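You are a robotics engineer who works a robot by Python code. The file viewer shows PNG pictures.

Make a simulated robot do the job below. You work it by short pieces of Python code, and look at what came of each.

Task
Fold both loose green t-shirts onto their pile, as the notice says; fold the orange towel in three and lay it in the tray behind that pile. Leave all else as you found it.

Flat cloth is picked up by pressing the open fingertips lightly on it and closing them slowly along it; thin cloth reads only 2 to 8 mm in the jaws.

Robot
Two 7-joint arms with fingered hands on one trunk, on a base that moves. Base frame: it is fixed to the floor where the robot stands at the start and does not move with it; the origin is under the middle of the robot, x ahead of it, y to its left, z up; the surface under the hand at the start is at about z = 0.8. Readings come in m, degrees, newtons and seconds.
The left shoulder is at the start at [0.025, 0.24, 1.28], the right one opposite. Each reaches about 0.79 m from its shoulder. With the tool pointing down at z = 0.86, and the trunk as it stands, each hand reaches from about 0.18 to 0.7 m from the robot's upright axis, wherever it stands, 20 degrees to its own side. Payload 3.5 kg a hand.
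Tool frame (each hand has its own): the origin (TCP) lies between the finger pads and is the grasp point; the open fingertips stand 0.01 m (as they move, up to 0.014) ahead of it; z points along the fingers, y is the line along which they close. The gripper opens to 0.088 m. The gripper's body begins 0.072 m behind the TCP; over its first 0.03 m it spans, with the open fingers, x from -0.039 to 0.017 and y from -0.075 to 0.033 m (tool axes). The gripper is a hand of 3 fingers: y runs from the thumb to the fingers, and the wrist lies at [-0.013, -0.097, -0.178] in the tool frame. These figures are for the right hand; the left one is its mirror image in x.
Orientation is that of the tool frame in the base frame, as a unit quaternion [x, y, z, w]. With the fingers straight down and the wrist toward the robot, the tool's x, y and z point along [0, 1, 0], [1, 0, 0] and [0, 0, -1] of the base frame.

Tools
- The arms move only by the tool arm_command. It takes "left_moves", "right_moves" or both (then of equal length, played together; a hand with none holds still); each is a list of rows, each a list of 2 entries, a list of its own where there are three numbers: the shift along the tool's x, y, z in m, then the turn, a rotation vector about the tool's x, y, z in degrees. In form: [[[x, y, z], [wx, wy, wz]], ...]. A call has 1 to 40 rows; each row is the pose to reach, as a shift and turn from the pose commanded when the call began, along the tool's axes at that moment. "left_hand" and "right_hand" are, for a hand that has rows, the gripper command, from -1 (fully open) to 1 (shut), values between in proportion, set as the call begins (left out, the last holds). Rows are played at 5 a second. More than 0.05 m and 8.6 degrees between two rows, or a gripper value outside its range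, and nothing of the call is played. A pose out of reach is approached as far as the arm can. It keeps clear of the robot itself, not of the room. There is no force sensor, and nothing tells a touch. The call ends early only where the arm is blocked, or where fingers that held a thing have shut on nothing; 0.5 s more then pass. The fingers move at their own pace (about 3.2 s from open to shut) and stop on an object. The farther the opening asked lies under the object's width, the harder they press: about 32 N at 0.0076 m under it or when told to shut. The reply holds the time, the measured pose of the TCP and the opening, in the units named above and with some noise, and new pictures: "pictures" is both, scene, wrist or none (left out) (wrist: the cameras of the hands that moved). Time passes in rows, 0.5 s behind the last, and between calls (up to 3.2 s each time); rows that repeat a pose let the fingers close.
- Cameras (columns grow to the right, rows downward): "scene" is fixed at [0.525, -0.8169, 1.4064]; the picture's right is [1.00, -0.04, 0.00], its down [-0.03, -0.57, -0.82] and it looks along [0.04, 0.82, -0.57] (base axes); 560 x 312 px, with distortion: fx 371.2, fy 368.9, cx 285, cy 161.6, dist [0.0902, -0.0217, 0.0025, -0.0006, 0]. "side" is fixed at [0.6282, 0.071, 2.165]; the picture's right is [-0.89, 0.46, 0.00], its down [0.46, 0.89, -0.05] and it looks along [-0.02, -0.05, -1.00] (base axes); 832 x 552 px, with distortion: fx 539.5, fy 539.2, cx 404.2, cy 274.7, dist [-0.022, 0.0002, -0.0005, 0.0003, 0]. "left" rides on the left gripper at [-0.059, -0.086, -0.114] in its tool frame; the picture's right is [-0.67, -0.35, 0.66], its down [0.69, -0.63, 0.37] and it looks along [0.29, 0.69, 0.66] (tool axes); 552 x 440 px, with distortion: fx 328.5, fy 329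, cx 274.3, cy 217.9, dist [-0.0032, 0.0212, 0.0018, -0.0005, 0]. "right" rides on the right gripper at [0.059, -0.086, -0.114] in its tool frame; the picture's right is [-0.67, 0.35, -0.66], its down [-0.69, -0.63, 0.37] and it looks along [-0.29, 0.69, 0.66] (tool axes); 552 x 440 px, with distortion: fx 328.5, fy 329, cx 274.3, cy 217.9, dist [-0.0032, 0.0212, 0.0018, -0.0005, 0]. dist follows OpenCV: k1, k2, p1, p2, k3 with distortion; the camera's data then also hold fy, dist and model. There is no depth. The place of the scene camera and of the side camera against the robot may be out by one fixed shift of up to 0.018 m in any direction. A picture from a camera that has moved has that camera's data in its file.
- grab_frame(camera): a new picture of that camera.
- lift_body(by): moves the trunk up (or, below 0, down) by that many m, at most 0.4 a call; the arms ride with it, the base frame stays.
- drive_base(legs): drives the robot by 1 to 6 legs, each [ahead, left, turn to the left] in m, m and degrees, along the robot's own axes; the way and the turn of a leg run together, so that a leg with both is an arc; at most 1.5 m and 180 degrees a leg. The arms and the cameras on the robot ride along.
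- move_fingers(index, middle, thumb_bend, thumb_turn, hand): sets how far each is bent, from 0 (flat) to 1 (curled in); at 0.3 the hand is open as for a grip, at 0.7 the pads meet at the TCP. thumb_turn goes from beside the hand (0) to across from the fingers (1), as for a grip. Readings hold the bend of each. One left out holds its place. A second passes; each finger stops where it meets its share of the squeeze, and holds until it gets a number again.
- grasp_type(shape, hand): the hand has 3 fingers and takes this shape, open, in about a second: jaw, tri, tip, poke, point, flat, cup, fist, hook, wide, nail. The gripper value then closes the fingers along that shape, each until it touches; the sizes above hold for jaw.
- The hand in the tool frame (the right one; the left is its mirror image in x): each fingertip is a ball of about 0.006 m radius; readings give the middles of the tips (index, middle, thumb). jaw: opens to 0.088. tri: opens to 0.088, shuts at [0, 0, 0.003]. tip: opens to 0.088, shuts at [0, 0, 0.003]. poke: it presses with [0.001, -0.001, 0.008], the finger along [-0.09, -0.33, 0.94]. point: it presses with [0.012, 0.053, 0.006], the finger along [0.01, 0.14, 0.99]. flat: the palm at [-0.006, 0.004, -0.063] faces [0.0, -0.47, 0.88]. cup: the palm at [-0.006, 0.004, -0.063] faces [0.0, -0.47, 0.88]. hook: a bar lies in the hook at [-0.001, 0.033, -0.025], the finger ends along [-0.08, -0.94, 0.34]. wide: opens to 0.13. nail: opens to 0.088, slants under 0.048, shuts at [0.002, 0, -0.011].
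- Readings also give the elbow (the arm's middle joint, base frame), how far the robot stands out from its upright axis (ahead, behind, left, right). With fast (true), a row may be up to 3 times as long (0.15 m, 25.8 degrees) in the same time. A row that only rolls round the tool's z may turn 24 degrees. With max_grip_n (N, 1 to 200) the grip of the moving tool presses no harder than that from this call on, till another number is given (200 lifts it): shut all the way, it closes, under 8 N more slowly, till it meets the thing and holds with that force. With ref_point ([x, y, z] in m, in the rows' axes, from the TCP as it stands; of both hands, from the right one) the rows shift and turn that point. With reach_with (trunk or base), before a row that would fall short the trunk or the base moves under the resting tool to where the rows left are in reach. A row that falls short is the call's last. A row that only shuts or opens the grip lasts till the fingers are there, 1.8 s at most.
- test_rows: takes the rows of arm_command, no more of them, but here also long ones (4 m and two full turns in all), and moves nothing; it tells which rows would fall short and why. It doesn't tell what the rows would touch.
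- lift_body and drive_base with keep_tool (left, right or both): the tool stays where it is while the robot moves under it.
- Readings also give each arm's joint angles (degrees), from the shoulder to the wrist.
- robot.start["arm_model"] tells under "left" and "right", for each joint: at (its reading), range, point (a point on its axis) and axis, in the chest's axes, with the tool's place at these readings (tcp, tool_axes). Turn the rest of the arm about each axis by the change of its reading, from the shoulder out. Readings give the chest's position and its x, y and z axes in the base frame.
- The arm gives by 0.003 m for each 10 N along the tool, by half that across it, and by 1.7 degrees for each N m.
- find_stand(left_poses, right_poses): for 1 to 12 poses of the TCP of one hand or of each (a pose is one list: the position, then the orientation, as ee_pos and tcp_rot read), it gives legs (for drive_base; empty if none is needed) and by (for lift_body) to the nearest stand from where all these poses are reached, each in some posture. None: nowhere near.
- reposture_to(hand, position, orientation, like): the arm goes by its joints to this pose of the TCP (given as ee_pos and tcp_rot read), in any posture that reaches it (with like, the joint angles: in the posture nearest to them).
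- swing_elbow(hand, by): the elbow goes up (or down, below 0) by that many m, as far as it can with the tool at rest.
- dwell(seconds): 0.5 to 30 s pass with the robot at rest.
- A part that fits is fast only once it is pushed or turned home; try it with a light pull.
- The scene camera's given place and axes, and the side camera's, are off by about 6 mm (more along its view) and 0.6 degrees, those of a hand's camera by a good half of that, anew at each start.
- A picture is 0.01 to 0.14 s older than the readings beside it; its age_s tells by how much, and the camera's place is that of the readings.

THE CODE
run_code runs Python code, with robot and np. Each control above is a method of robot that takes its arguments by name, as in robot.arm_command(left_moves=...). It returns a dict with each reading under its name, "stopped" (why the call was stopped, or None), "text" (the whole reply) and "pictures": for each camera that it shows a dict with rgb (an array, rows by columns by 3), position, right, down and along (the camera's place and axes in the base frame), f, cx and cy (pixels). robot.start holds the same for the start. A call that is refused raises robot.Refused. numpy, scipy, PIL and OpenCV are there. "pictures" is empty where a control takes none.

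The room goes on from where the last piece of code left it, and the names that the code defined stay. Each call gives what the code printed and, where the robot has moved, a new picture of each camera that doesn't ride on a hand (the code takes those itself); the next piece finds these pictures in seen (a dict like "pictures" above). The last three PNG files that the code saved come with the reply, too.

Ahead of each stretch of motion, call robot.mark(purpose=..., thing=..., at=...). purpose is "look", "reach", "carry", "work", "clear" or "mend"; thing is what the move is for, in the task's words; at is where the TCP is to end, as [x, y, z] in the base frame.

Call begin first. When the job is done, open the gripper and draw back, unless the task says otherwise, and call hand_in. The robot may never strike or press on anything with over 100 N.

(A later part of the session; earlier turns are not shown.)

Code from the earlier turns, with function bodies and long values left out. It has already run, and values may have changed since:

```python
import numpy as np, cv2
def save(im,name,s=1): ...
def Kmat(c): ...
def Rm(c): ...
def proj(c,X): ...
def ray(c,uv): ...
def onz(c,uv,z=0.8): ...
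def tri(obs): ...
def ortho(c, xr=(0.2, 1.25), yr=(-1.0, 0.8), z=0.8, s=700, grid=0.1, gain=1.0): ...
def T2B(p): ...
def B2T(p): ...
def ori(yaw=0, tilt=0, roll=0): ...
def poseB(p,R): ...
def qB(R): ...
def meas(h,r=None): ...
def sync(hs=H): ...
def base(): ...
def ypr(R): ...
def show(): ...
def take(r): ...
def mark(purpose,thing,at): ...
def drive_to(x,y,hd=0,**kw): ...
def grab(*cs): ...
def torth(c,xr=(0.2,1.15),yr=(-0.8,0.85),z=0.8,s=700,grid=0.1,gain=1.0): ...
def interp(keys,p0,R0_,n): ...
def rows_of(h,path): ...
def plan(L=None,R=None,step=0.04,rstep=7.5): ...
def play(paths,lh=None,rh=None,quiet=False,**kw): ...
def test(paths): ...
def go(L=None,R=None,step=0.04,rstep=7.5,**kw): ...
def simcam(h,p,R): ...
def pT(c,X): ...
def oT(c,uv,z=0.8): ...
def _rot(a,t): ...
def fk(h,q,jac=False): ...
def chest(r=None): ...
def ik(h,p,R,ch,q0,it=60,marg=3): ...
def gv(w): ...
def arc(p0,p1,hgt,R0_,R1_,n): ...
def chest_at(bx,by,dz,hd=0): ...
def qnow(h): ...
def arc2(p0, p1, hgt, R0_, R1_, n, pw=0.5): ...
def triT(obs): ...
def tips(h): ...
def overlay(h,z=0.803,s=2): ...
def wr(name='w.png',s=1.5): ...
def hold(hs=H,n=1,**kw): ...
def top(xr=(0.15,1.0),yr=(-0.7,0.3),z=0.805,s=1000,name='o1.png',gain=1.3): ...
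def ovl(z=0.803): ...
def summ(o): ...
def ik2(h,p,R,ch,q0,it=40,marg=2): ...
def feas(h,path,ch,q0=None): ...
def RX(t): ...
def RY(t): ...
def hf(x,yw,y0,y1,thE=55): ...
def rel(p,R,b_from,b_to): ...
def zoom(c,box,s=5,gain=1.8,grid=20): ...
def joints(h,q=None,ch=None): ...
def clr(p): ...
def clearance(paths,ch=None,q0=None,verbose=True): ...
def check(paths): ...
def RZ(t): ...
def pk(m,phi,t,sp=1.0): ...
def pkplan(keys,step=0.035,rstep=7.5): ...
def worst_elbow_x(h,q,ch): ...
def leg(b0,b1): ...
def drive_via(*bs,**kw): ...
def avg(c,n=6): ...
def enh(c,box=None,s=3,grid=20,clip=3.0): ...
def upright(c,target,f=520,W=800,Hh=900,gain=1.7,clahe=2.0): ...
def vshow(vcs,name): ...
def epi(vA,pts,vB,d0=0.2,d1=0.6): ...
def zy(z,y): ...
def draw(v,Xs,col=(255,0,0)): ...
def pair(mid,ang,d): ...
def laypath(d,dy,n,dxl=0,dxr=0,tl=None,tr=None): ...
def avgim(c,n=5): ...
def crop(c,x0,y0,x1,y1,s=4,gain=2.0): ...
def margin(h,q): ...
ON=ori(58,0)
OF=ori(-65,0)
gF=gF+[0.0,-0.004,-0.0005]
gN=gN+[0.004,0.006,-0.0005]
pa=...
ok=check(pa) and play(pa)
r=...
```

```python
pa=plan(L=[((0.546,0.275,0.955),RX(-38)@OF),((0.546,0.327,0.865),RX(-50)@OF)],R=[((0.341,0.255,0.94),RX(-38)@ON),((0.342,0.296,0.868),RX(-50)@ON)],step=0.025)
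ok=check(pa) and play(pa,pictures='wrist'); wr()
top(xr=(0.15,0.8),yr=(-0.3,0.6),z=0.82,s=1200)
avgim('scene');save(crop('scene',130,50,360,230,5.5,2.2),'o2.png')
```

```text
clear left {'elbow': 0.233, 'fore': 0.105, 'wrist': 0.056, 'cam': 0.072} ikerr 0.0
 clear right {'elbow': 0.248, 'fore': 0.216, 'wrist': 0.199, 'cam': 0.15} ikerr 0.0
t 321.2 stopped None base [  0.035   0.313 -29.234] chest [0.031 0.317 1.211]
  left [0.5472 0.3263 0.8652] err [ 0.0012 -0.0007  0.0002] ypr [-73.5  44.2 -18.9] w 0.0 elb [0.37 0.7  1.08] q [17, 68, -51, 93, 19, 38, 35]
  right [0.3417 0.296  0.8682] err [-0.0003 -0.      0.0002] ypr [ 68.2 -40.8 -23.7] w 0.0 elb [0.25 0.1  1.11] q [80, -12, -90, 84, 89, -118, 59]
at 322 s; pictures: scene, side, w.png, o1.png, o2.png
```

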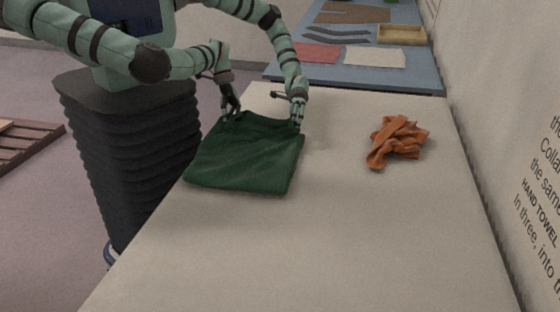

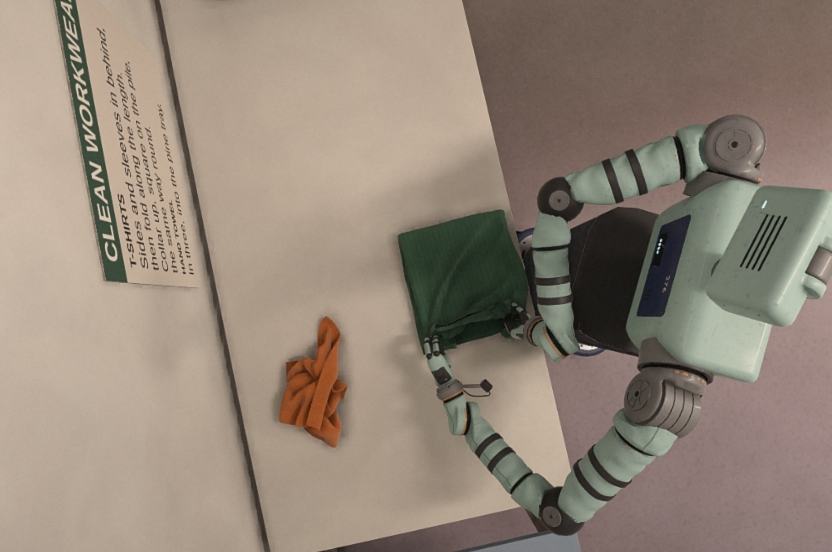

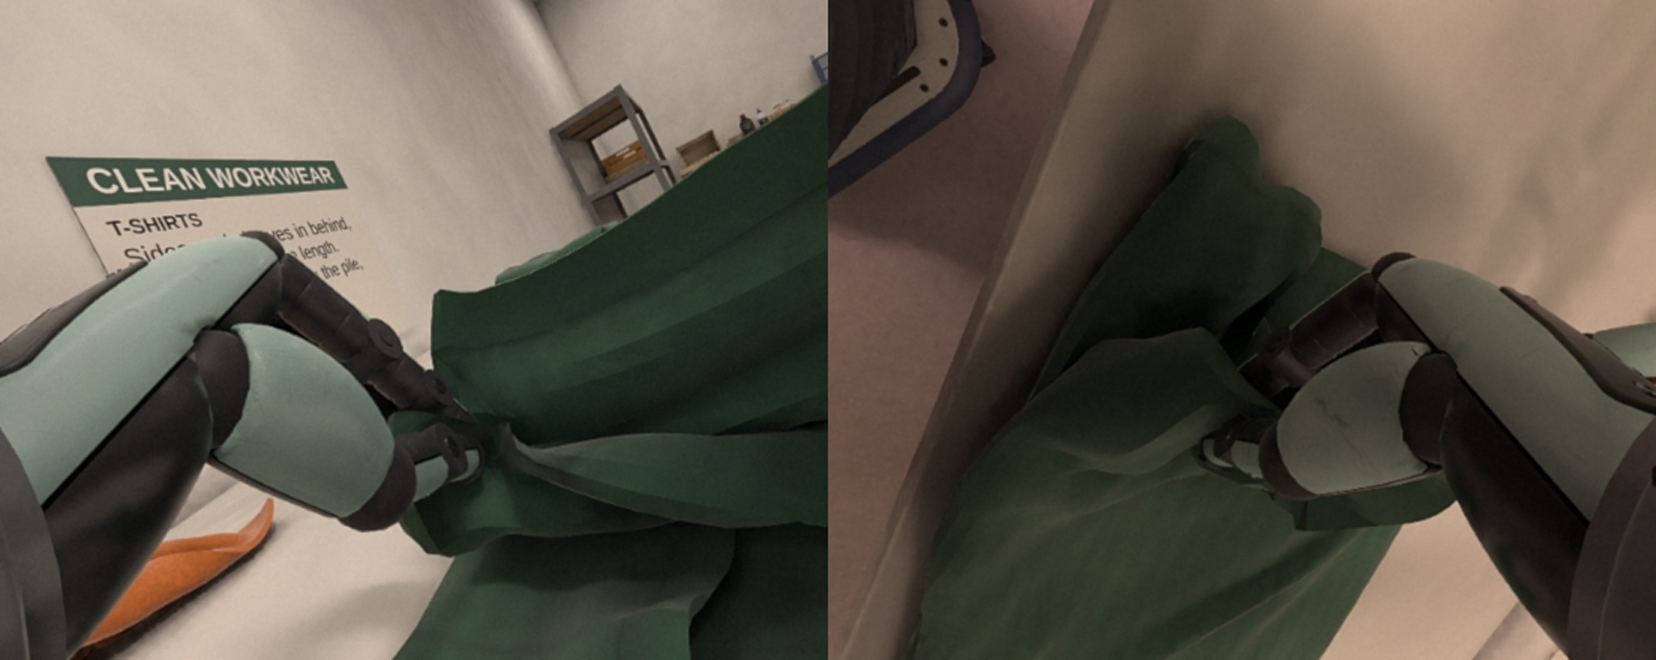

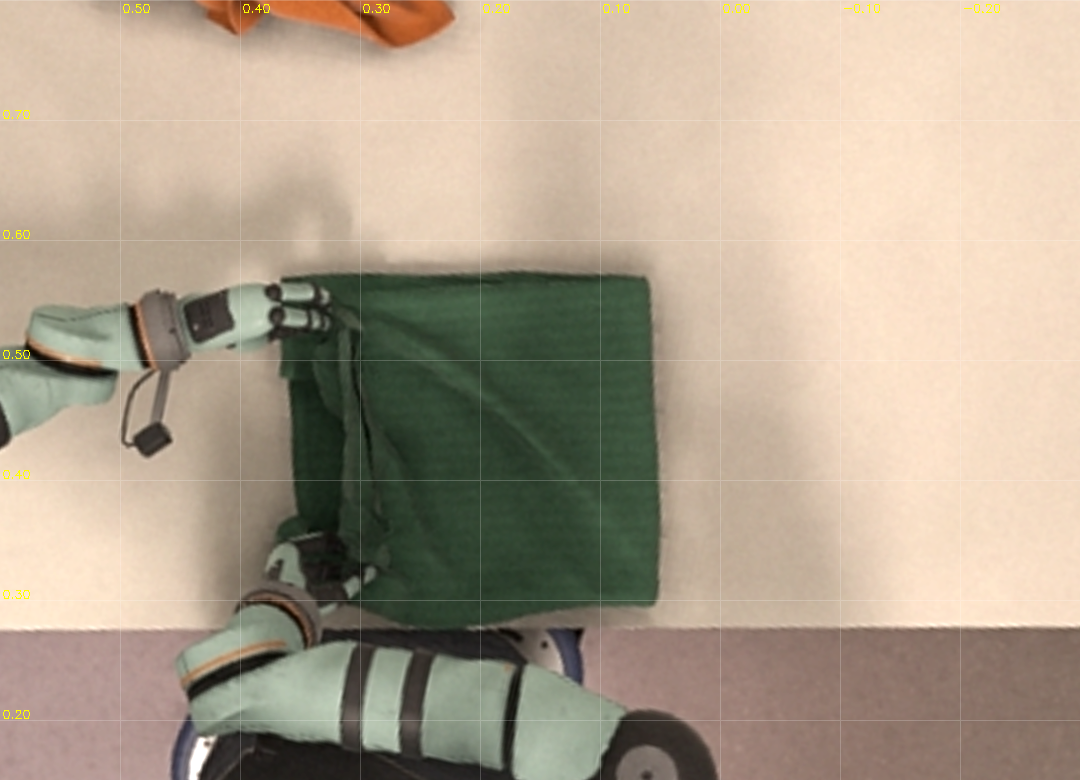

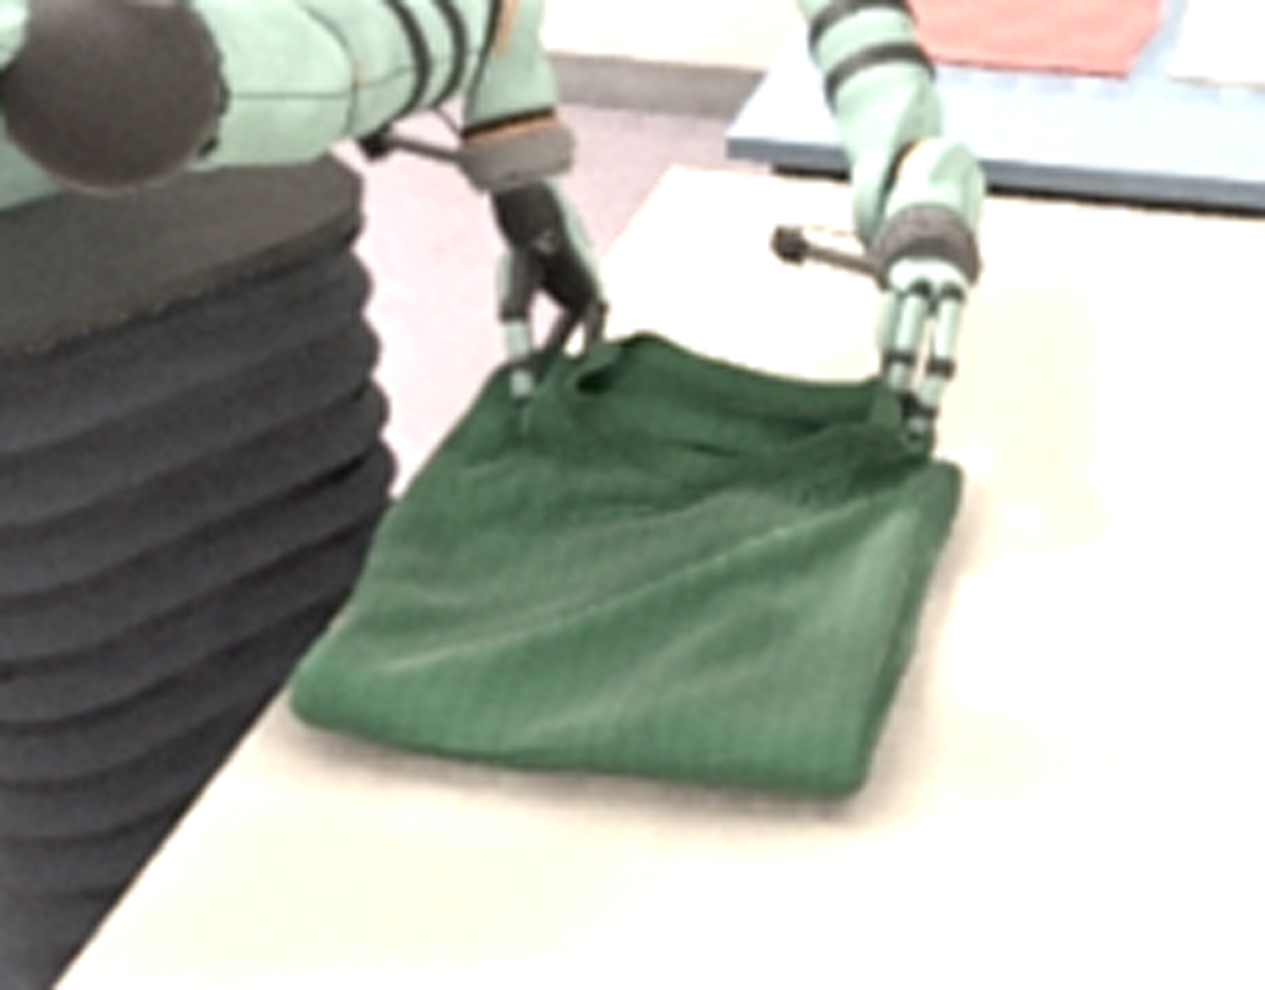

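```python
pa=plan(L=[((0.549,0.331,0.855),RX(-54)@OF)],R=[((0.354,0.306,0.862),RX(-54)@ON)],step=0.01)
ok=check(pa) and play(pa)
mark('clear','green t-shirt (second)',(0.545,0.40,0.92))
hold(lh=gv(0.04),rh=gv(0.04),quiet=True)
pa=plan(L=[((0.549,0.362,0.872),RX(-50)@OF),((0.545,0.40,0.92),RX(-30)@ori(-72,0))],R=[((0.354,0.338,0.88),RX(-50)@ON),((0.34,0.35,0.935),RX(-25)@ori(40,0))],step=[0.015,0.03])
ok=check(pa) and play(pa,pictures='wrist'); wr()
top(xr=(0.15,0.8),yr=(-0.3,0.6),z=0.82,s=1200)
avgim('scene');save(crop('scene',130,50,360,230,5.5,2.2),'o2.png')
```

```text
clear left {'elbow': 0.219, 'fore': 0.084, 'wrist': 0.032, 'cam': 0.054} ikerr 0.0
 clear right {'elbow': 0.261, 'fore': 0.21, 'wrist': 0.187, 'cam': 0.138} ikerr 0.0
right hand would fall short: row 2 (row 2: the arm would meet the robot's body; short by 0.008 m and 2.0 degrees; no clear posture reaches the last pose from here; it does with the base 0.071 m ahead and 0.071 to the left; it does with the tool turned by [10.0, 5.0, -10.0] degrees about the base axes; with reach_with the robot looks for a place from which the rows are in reach)
left 
 clear left {'elbow': 0.24, 'fore': 0.108, 'wrist': 0.058, 'cam': 0.074} ikerr 0.0
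 clear right {'elbow': 0.265, 'fore': 0.223, 'wrist': 0.202, 'cam': 0.152} ikerr 0.0
right hand would fall short: row 2, 3, 4, 5 (row 2: the arm would meet the robot's body; short by 0.007 m and 0.0 degrees; another posture of the arm reaches the last pose; with reach_with the robot looks for a place from which the rows are in reach)
left
at 324 s; pictures: scene, side, w.png, o1.png, o2.png
```

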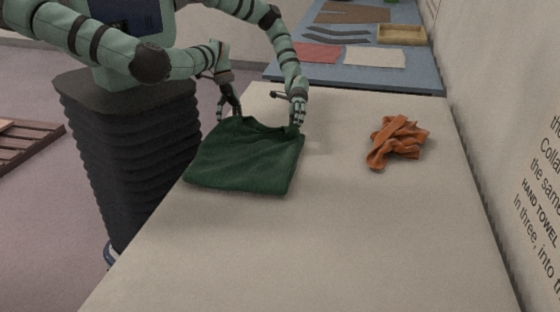

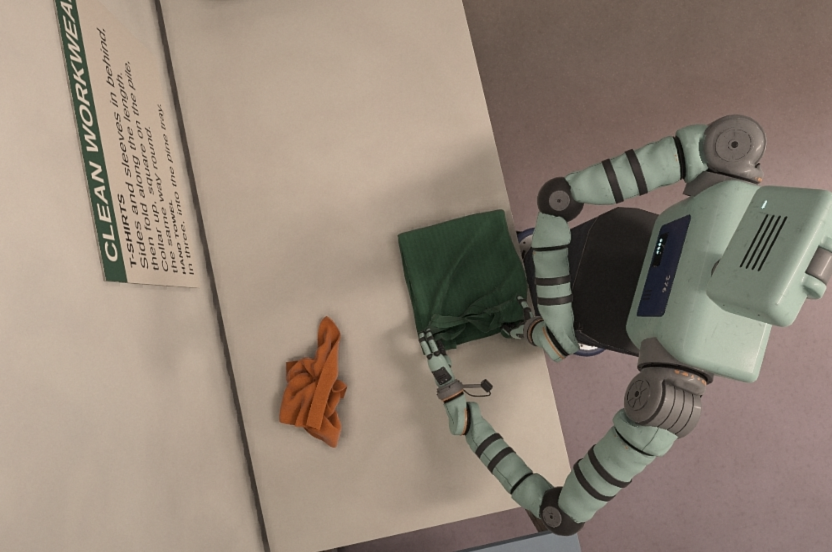

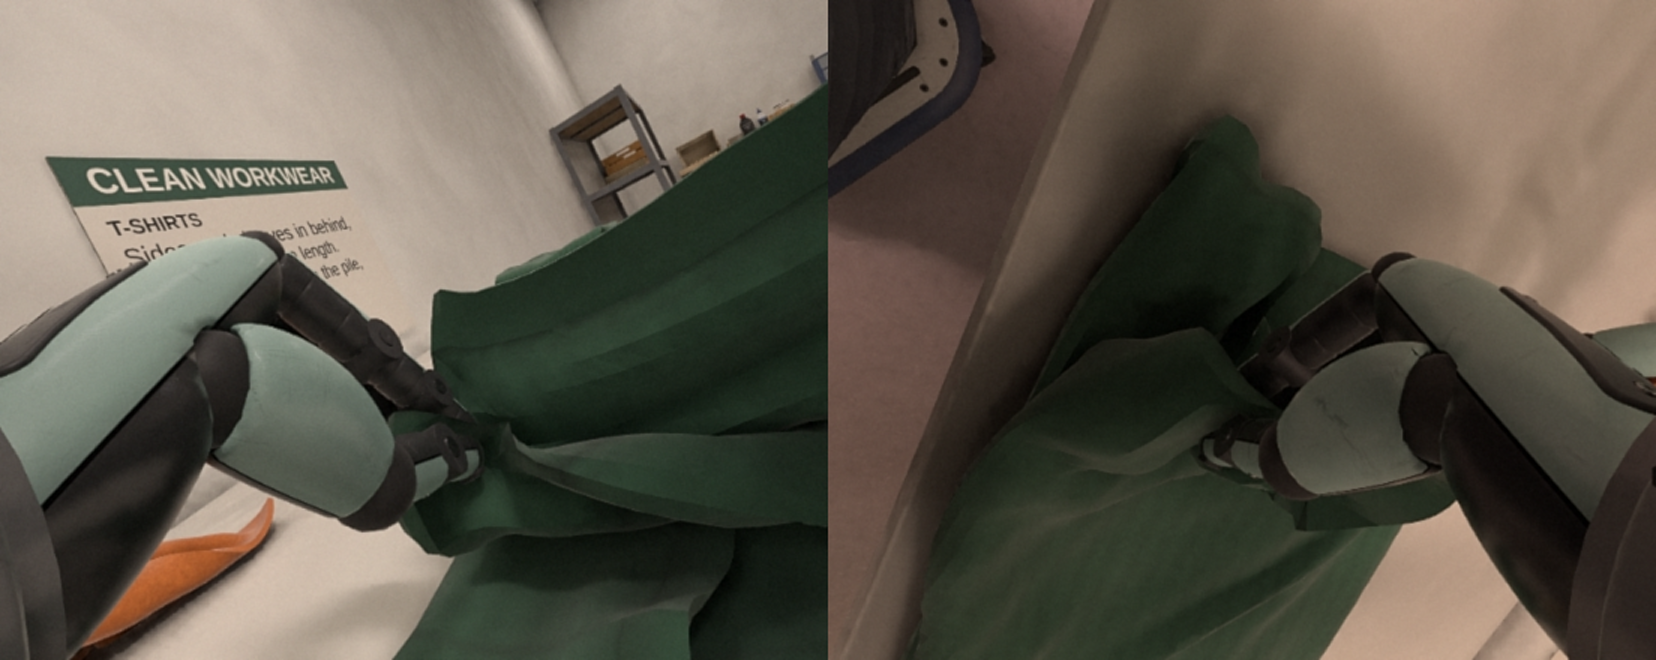

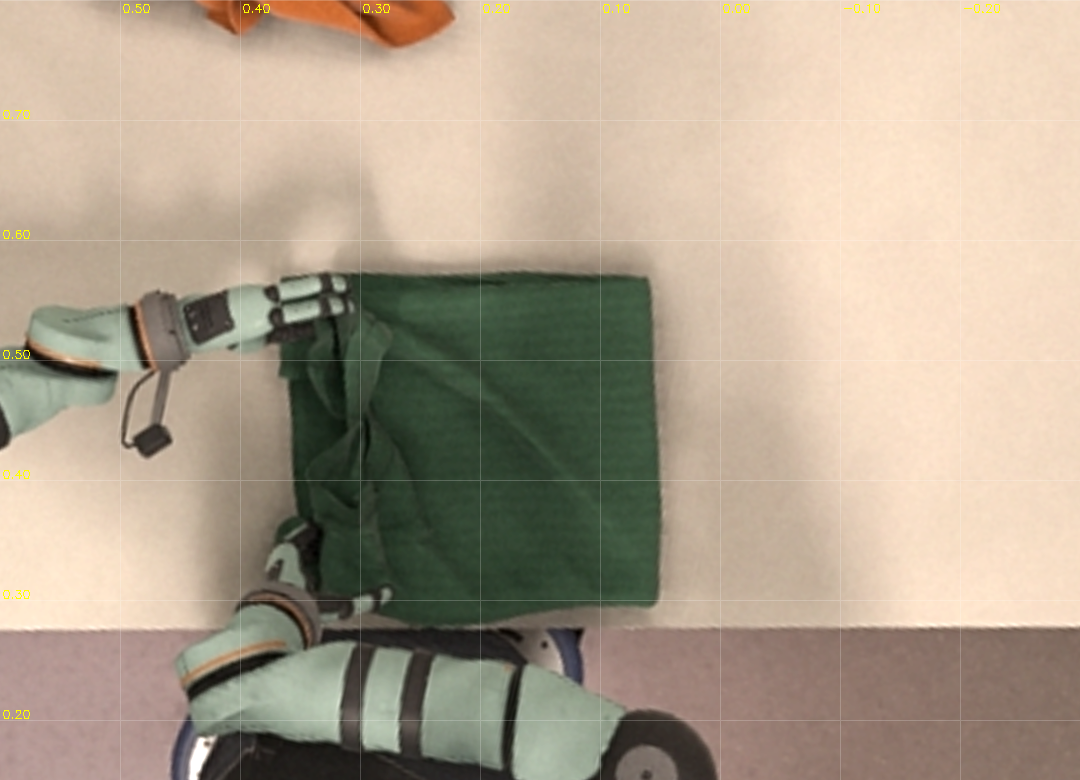

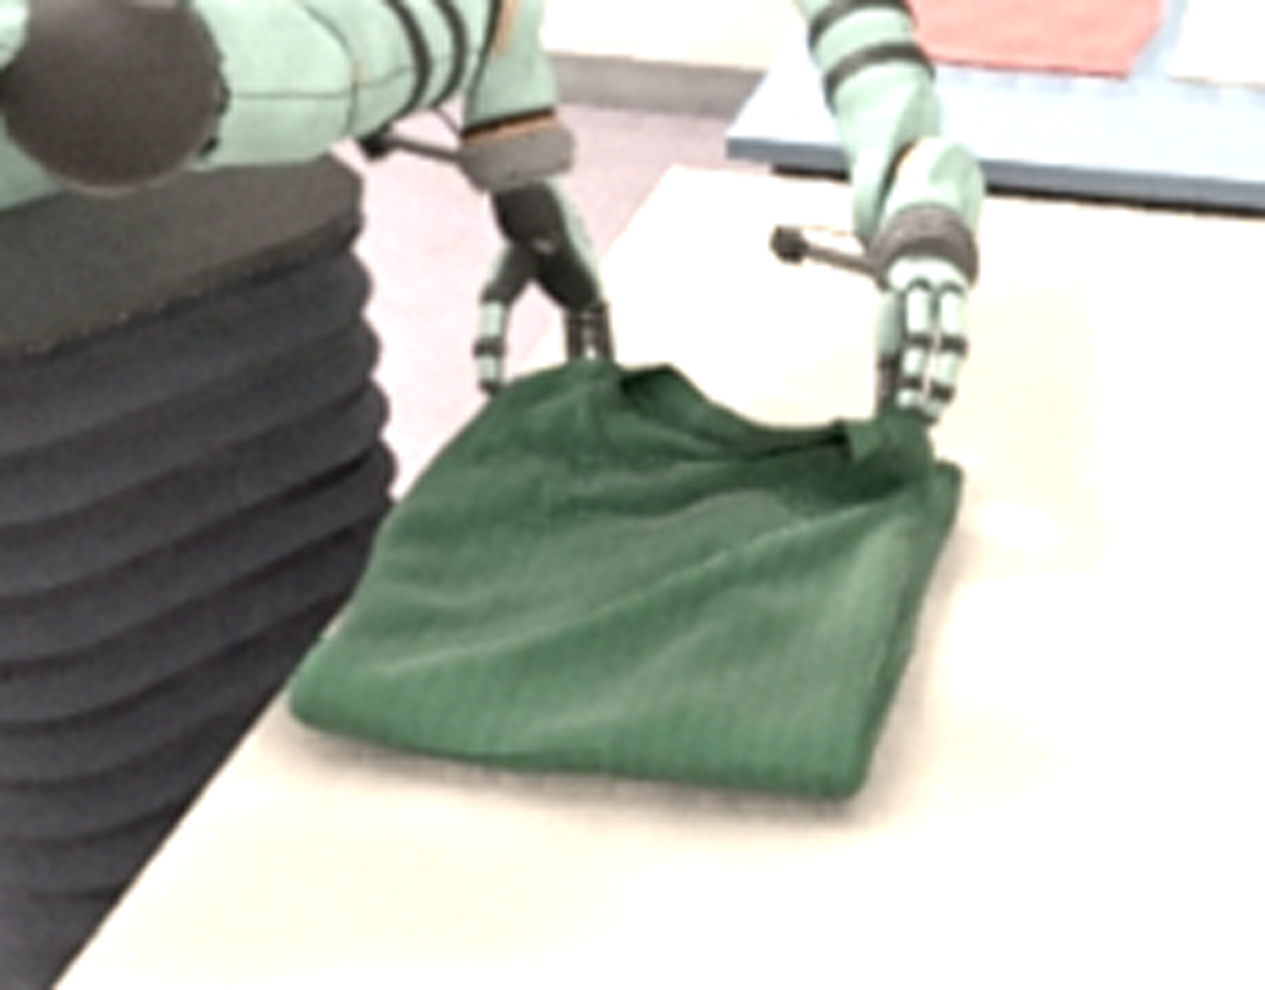

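```python
mark('clear','green t-shirt (second)',(0.55,0.47,0.865))
r=drive_to(0.035,0.50,-33); print(r['stopped']); show()
grab('left','right'); wr()
top(xr=(0.15,0.8),yr=(-0.1,0.9),z=0.82,s=1200)
avgim('scene');save(crop('scene',130,50,360,230,5.5,2.2),'o2.png')
```

```text
None
t 325.6 stopped None base [  0.039   0.504 -32.834] chest [0.034 0.508 1.211]
  left [0.5488 0.4824 0.8646] err [0. 0. 0.] ypr [-77.4  44.2 -18.9] w 0.0406 elb [0.4  0.87 1.08] q [16, 68, -51, 93, 19, 38, 35]
  right [0.3422 0.4659 0.8683] err [0. 0. 0.] ypr [ 64.2 -40.7 -23.8] w 0.0403 elb [0.23 0.27 1.11] q [80, -12, -90, 84, 89, -118, 59]
at 326 s; pictures: scene, side, w.png, o1.png, o2.png
```

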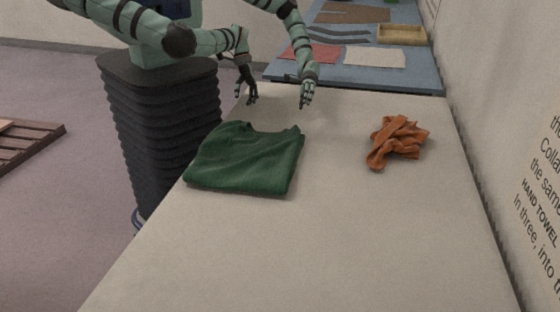

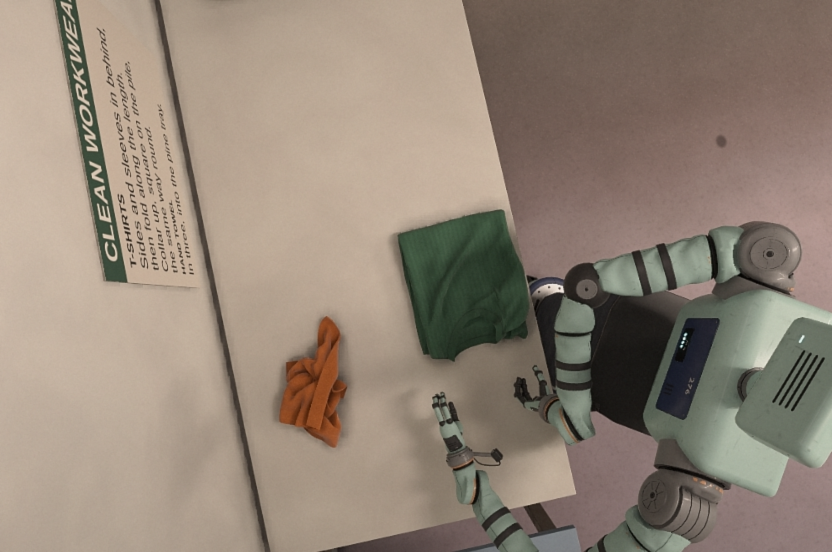

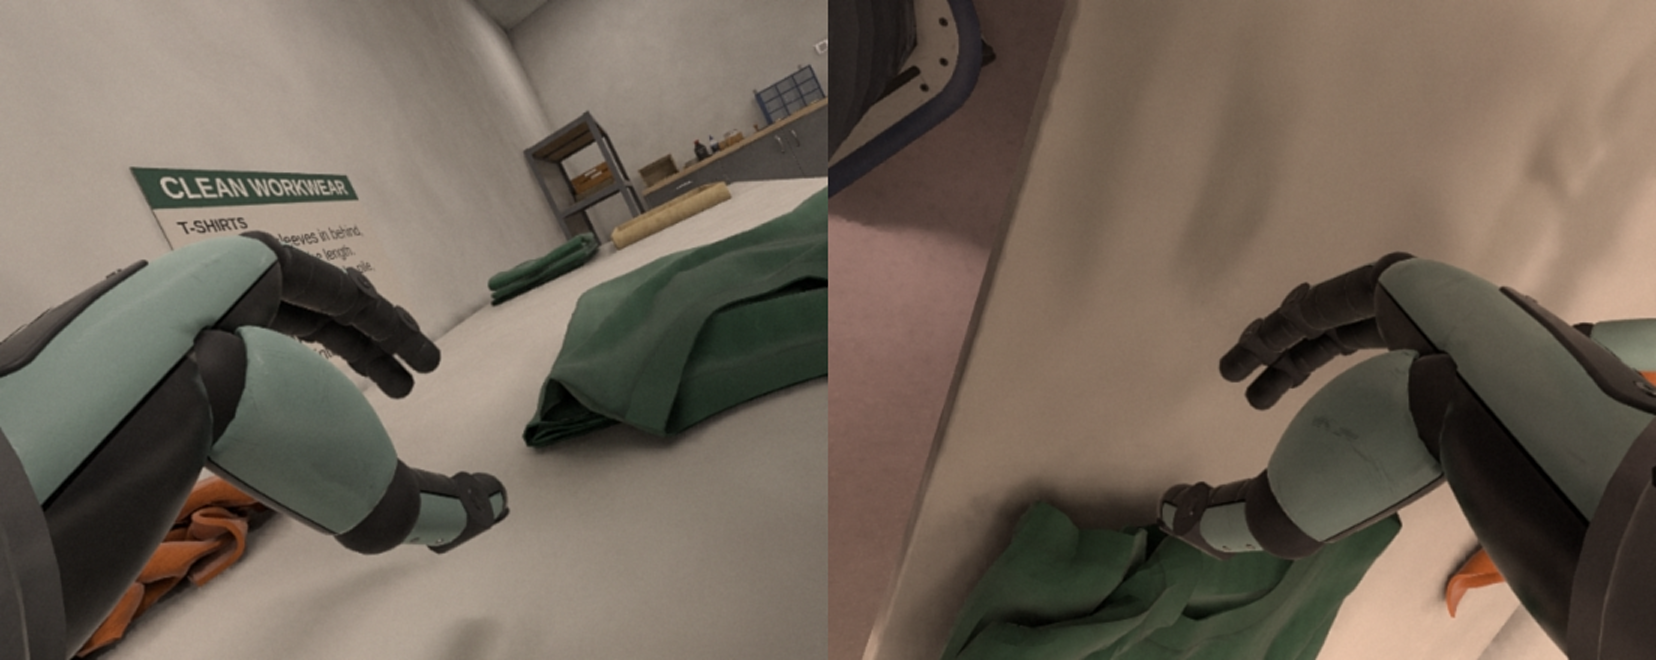

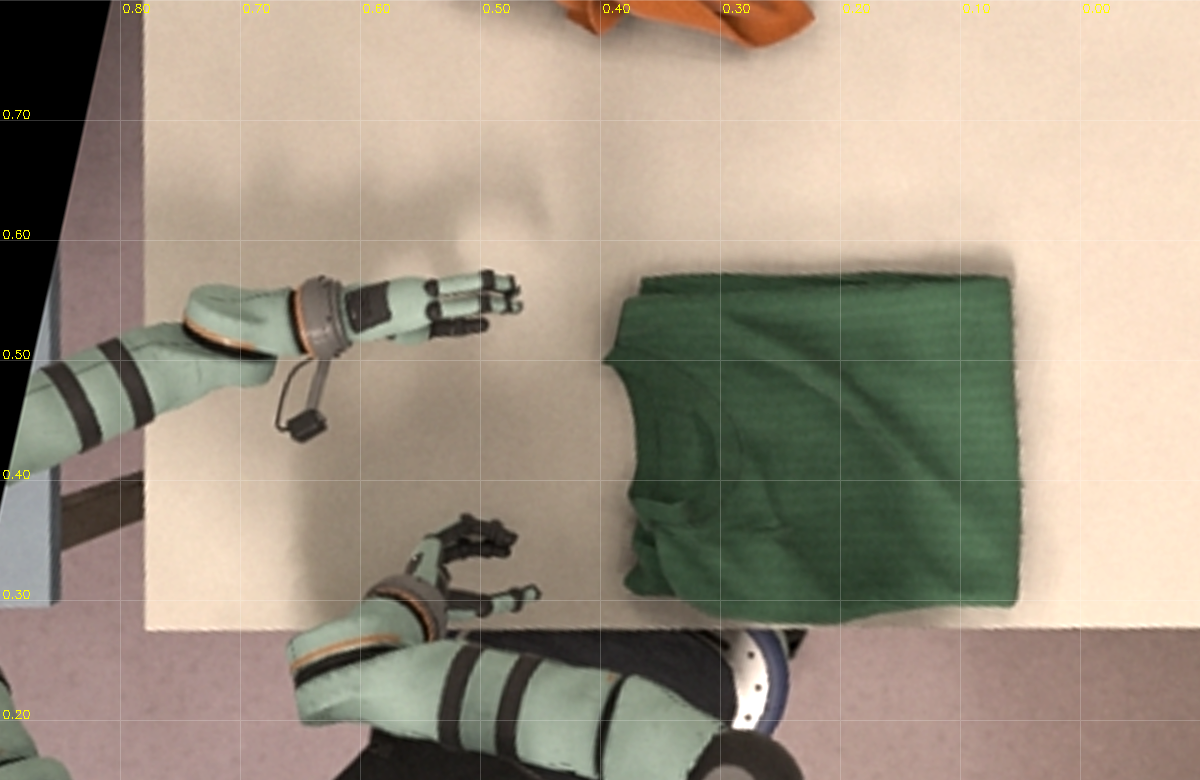

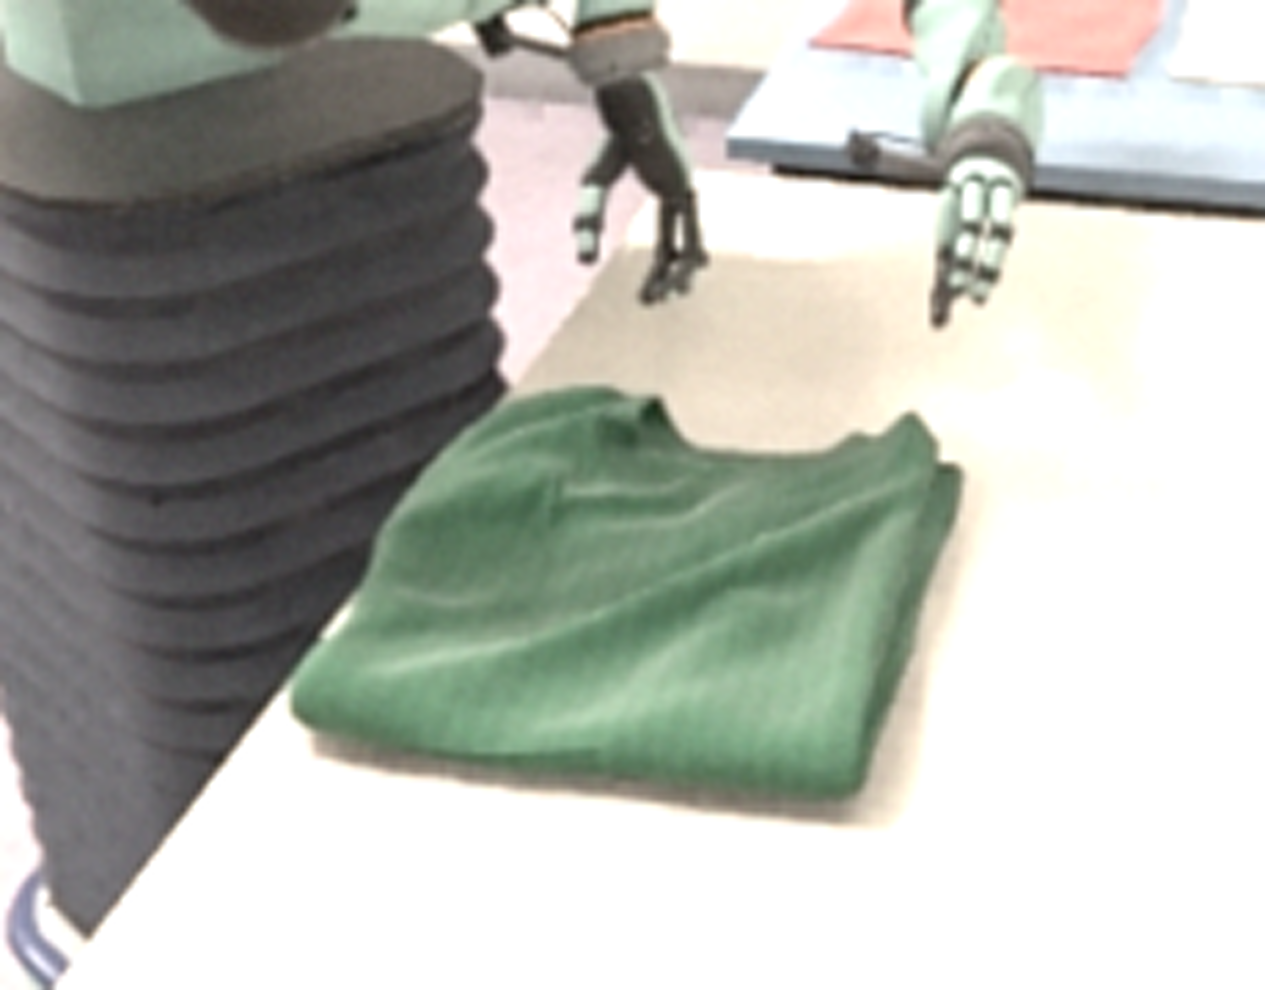

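```python
hF=np.array([0.540,0.356,0.81]);hN=np.array([0.338,0.358,0.81])
OLg=ori(-112,6);ORg=ori(-55,6)
def longtest(h,keys):
    t=robot.test_rows(**{h+'_moves':rows_of(h,keys)})['text']; print(h,t[:t.find('fingertips')][:420])
b0=base()
for b in [tuple(b0),(0.035,0.56,-38),(0.035,0.58,-42)]:
    print(b)
    for h,g,O in(('left',hF,OLg),('right',hN,ORg)):
        keys=[rel(p,R,b,b0) for p,R in[(g+[0,0.03,0.11],O),(g+[0,0,0.05],O),(g,O),(g+[0.01,-0.04,0.1],O)]]
        longtest(h,keys)
```

```text
(np.float64(0.03926814929813493), np.float64(0.5035150965469648), np.float64(-32.833740174560575))
left every row is in reach
left 
right right hand would fall short: row 1, 2, 3, 4 (row 1: the arm would meet the robot's body; short by 0.014 m and 18.0 degrees; another posture of the arm reaches the last pose; with reach_with the robot looks for a place from which the rows are in reach)
right 
(0.035, 0.56, -38)
left every row is in reach
left 
right right hand would fall short: row 1, 2, 3, 4 (row 1: joint 7 at its end (1 is at the shoulder); short by 0.011 m and 10.0 degrees; another posture of the arm reaches the last pose; with reach_with the robot looks for a place from which the rows are in reach)
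right 
(0.035, 0.58, -42)
left every row is in reach
left 
right right hand would fall short: row 1 (row 1: joint 6, 7 at its end (1 is at the shoulder); short by 0.003 m and 3.0 degrees; another posture of the arm reaches the last pose; with reach_with the robot looks for a place from which the rows are in reach)
right
at 326 s; pictures: scene, side
```

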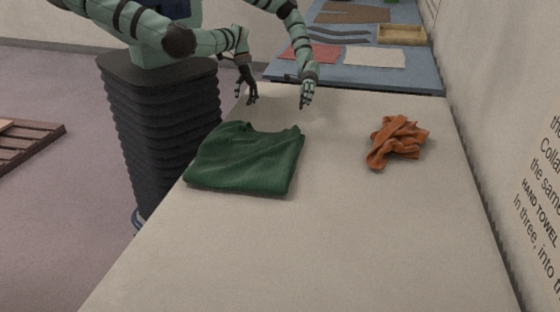

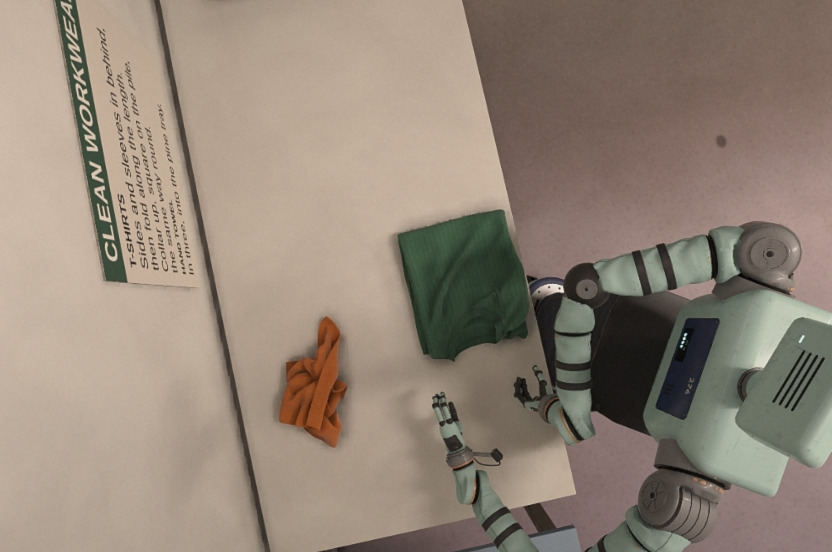

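```python
for b in [(0.035,0.57,-41),(0.035,0.585,-42)]:
    print(b)
    for mid in [[((0.33,0.42,0.92),ori(30,0)),((0.335,0.37,0.90),ori(-15,15))],[((0.31,0.40,0.92),ori(40,5)),((0.32,0.36,0.90),ori(-10,25))]]:
        keys=[rel(p,R,b,b0) for p,R in mid+[(hN+[0,0,0.06],ORg),(hN,ORg),(hN+[0,-0.05,0.1],ORg)]]
        longtest('right',keys)
```

```text
(0.035, 0.57, -41)
right every row is in reach
right 
right every row is in reach
right 
(0.035, 0.585, -42)
right every row is in reach
right 
right right hand would fall short: row 3 (row 3: the arm would meet the robot's body; short by 0.005 m and 7.0 degrees; another posture of the arm reaches the last pose; with reach_with the robot looks for a place from which the rows are in reach)
right
at 326 s; pictures: scene, side
```

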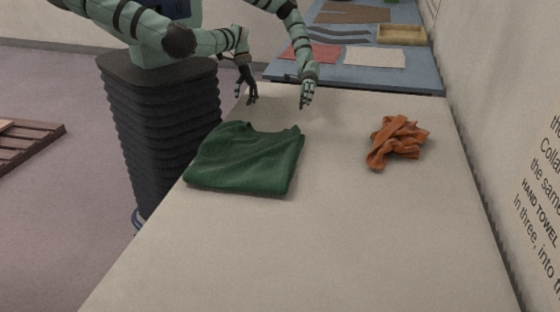

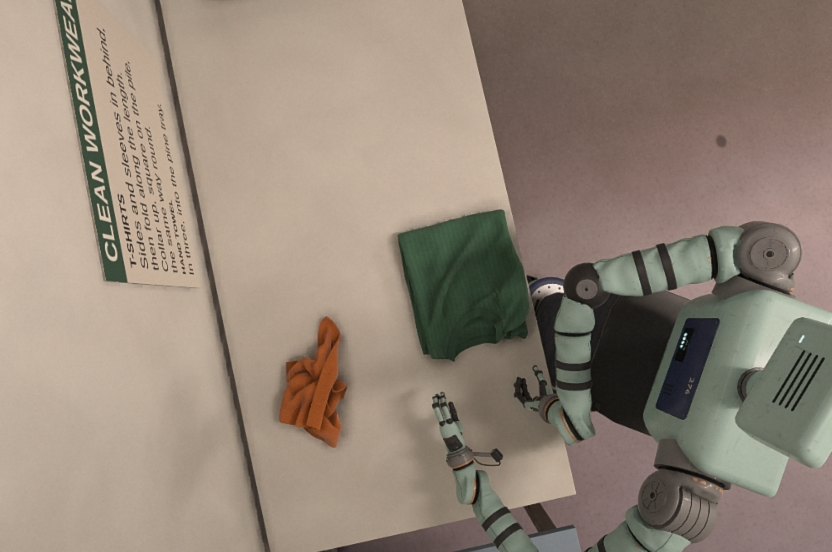

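```python
mark('reach','green t-shirt (second)',hF)
r=drive_to(0.035,0.57,-41); print(r['stopped']); show()
pa=plan(L=[((0.54,0.44,0.895),ori(-92,32,-10)),((0.54,0.39,0.895),ori(-102,18,-4)),(hF+[0,0,0.075],OLg)],
        R=[((0.33,0.42,0.92),ori(30,0)),((0.335,0.37,0.90),ori(-15,15)),(hN+[0,0,0.075],ORg)],rstep=8.3)
ok=check(pa) and play(pa,lh=gv(0.06),rh=gv(0.068),pictures='wrist')
ovl(0.806); wr('o2.png')
```

```text
None
t 327.2 stopped None base [  0.036   0.565 -40.934] chest [0.03  0.575 1.211]
  left [0.5359 0.4768 0.8648] err [0. 0. 0.] ypr [-85.5  44.3 -18.9] w 0.0406 elb [0.44 0.88 1.08] q [17, 68, -51, 93, 19, 38, 35]
  right [0.3288 0.4889 0.8683] err [0. 0. 0.] ypr [ 56.2 -40.7 -23.8] w 0.0403 elb [0.19 0.31 1.11] q [80, -12, -90, 84, 89, -118, 59]
 clear left {'elbow': 0.256, 'fore': 0.116, 'wrist': 0.066, 'cam': 0.079} ikerr 0.0
 clear right {'elbow': 0.245, 'fore': 0.189, 'wrist': 0.2, 'cam': 0.163} ikerr 0.0
t 332.1 stopped None base [  0.036   0.565 -40.934] chest [0.029 0.571 1.211]
  left [0.5399 0.3549 0.8844] err [-0.0001 -0.0011 -0.0006] ypr [-112.     5.9    0.2] w 0.0577 elb [0.53 0.67 1.24] q [88, 56, -115, 84, -20, 27, 86]
  right [0.3383 0.3567 0.8849] err [ 0.0003 -0.0013 -0.0001] ypr [-54.7   5.9  -0. ] w 0.0698 elb [0.03 0.32 0.94] q [26, -4, -55, 107, 24, -137, 117]
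at 332 s; pictures: scene, side, w.png, o2.png
```

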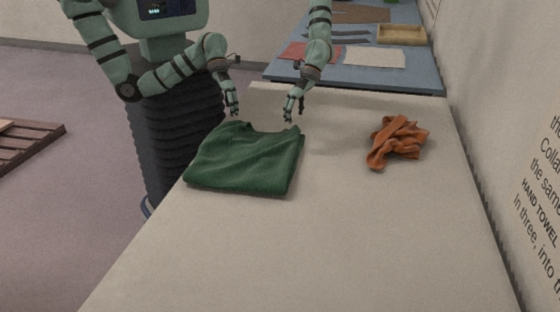

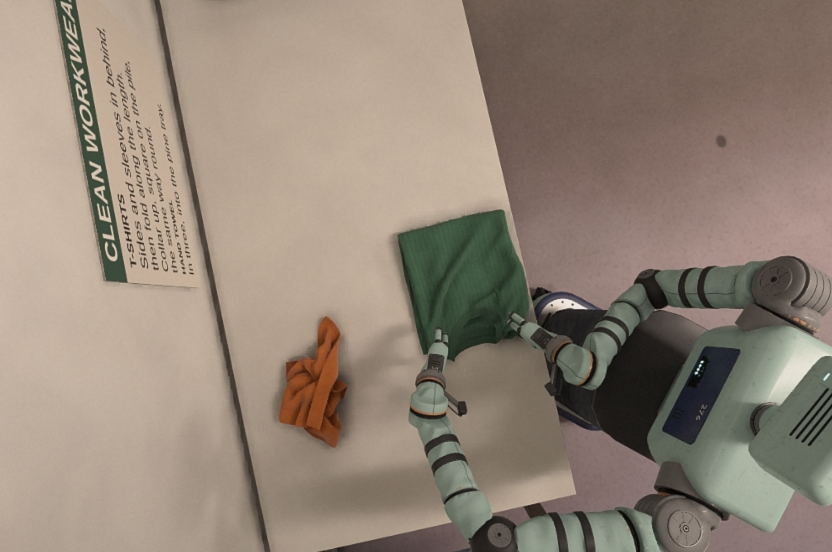

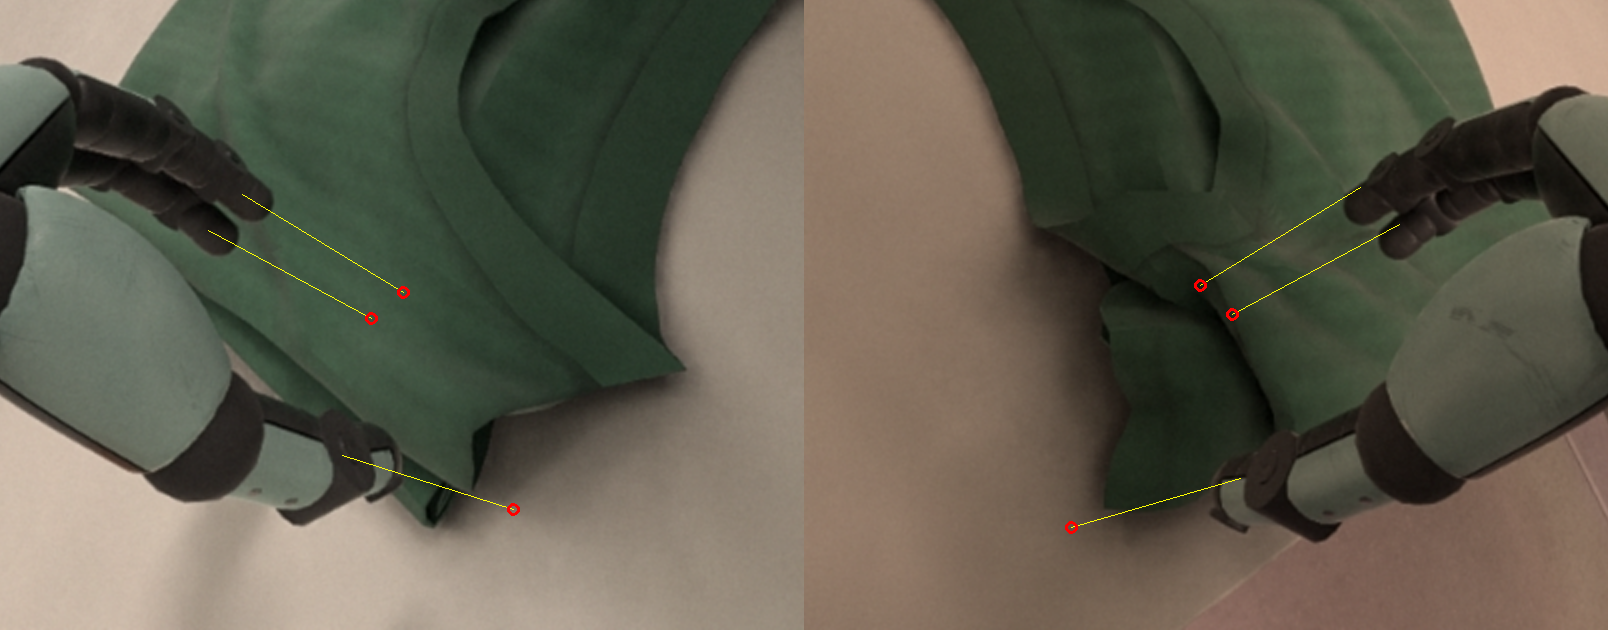

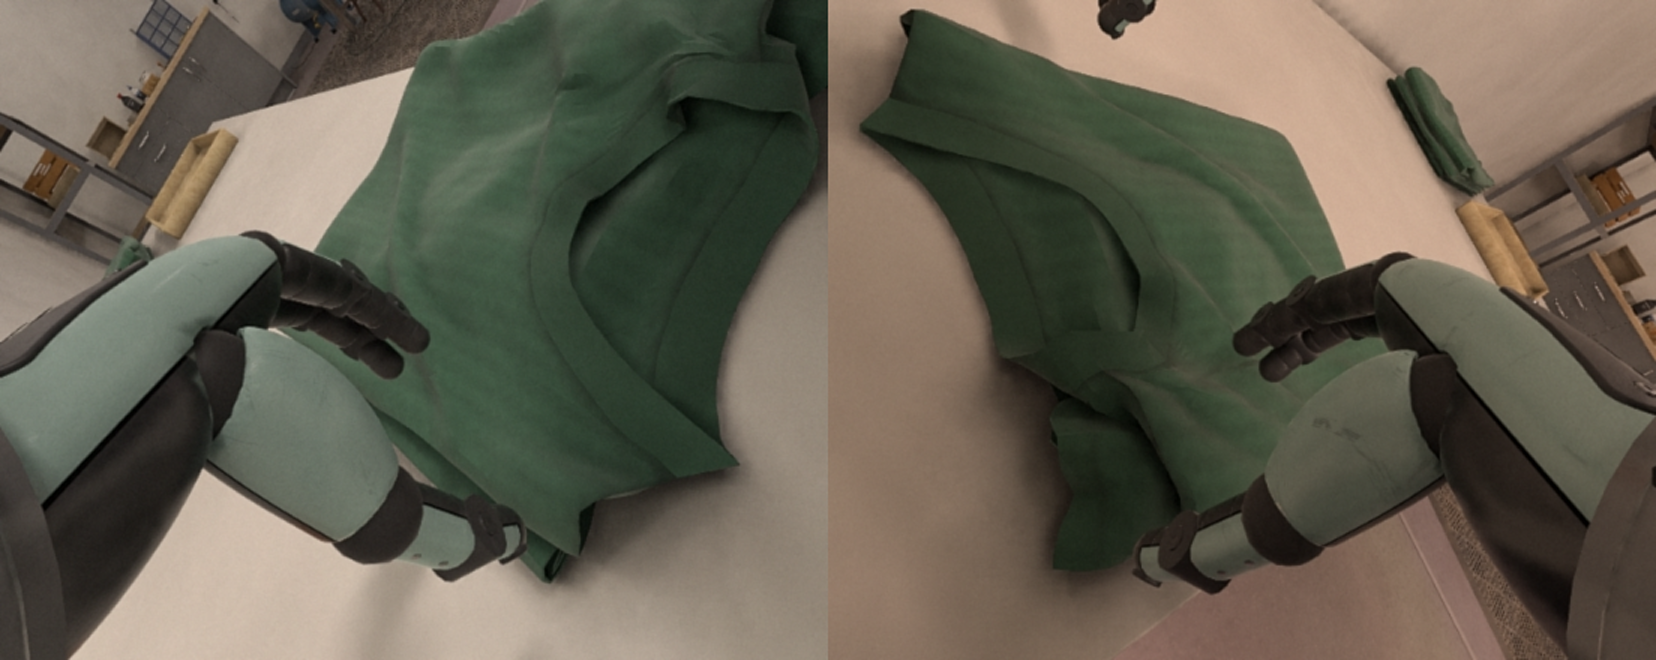

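```python
hN=hN+[0.001,-0.002,0]; hF=hF+[0.001,-0.001,0]
pa=plan(L=[(hF+[0,0,0.012],OLg),(hF,OLg)],R=[(hN+[0,0,0.012],ORg),(hN,ORg)],step=[0.018,0.006])
ok=check(pa) and play(pa)
if ok:
    hold(lh=1,rh=1)
    mark('carry','green t-shirt (second)',(0.813,-0.972,0.90))
    pa=plan(L=[(hF+[0,-0.012,0.05],RX(-5)@OLg)],R=[(hN+[0,-0.012,0.05],RX(-5)@ORg)],step=0.017)
    check(pa) and play(pa,pictures='wrist'); wr()
avgim('scene');save(crop('scene',130,50,360,230,5.5,2.2),'o2.png')
```

```text
clear left {'elbow': 0.319, 'fore': 0.179, 'wrist': 0.125, 'cam': 0.089} ikerr 0.0
 clear right {'elbow': 0.239, 'fore': 0.138, 'wrist': 0.125, 'cam': 0.089} ikerr 0.0
t 333.8 stopped None base [  0.036   0.565 -40.934] chest [0.027 0.572 1.212]
  left [0.5411 0.3539 0.8133] err [ 0.0001 -0.0011  0.0033] ypr [-111.9    6.1    0.3] w 0.0573 elb [0.52 0.66 1.17] q [76, 49, -109, 72, -19, 28, 79]
  right [0.3393 0.3545 0.8133] err [ 0.0003 -0.0015  0.0033] ypr [-54.9   5.8   0.1] w 0.0694 elb [0.02 0.29 0.94] q [30, 3, -64, 97, 24, -124, 124]
t 338.9 stopped None base [  0.036   0.565 -40.934] chest [0.027 0.572 1.212]
  left [0.54   0.3528 0.8139] err [-0.001  -0.0022  0.0039] ypr [-112.1    6.5    0.2] w 0.0136 elb [0.52 0.66 1.17] q [76, 49, -109, 72, -19, 28, 78]
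  right [0.3395 0.3535 0.8132] err [ 0.0005 -0.0025  0.0032] ypr [-54.7   6.7   0.1] w 0.0139 elb [0.02 0.28 0.94] q [30, 4, -64, 97, 24, -124, 125]
 clear left {'elbow': 0.33, 'fore': 0.189, 'wrist': 0.135, 'cam': 0.099} ikerr 0.0
 clear right {'elbow': 0.24, 'fore': 0.145, 'wrist': 0.136, 'cam': 0.099} ikerr 0.0
t 340.4 stopped None base [  0.036   0.565 -40.934] chest [0.029 0.571 1.212]
  left [0.5412 0.3419 0.8598] err [ 0.0002 -0.0011 -0.0002] ypr [-111.8   10.3    2. ] w 0.0133 elb [0.53 0.67 1.2 ] q [79, 54, -107, 79, -18, 26, 79]
  right [0.3393 0.3427 0.8607] err [ 0.0003 -0.0013  0.0007] ypr [-55.2   9.9  -3. ] w 0.0118 elb [0.03 0.3  0.94] q [30, 1, -60, 103, 24, -135, 122]
at 341 s; pictures: scene, side, w.png, o2.png
```

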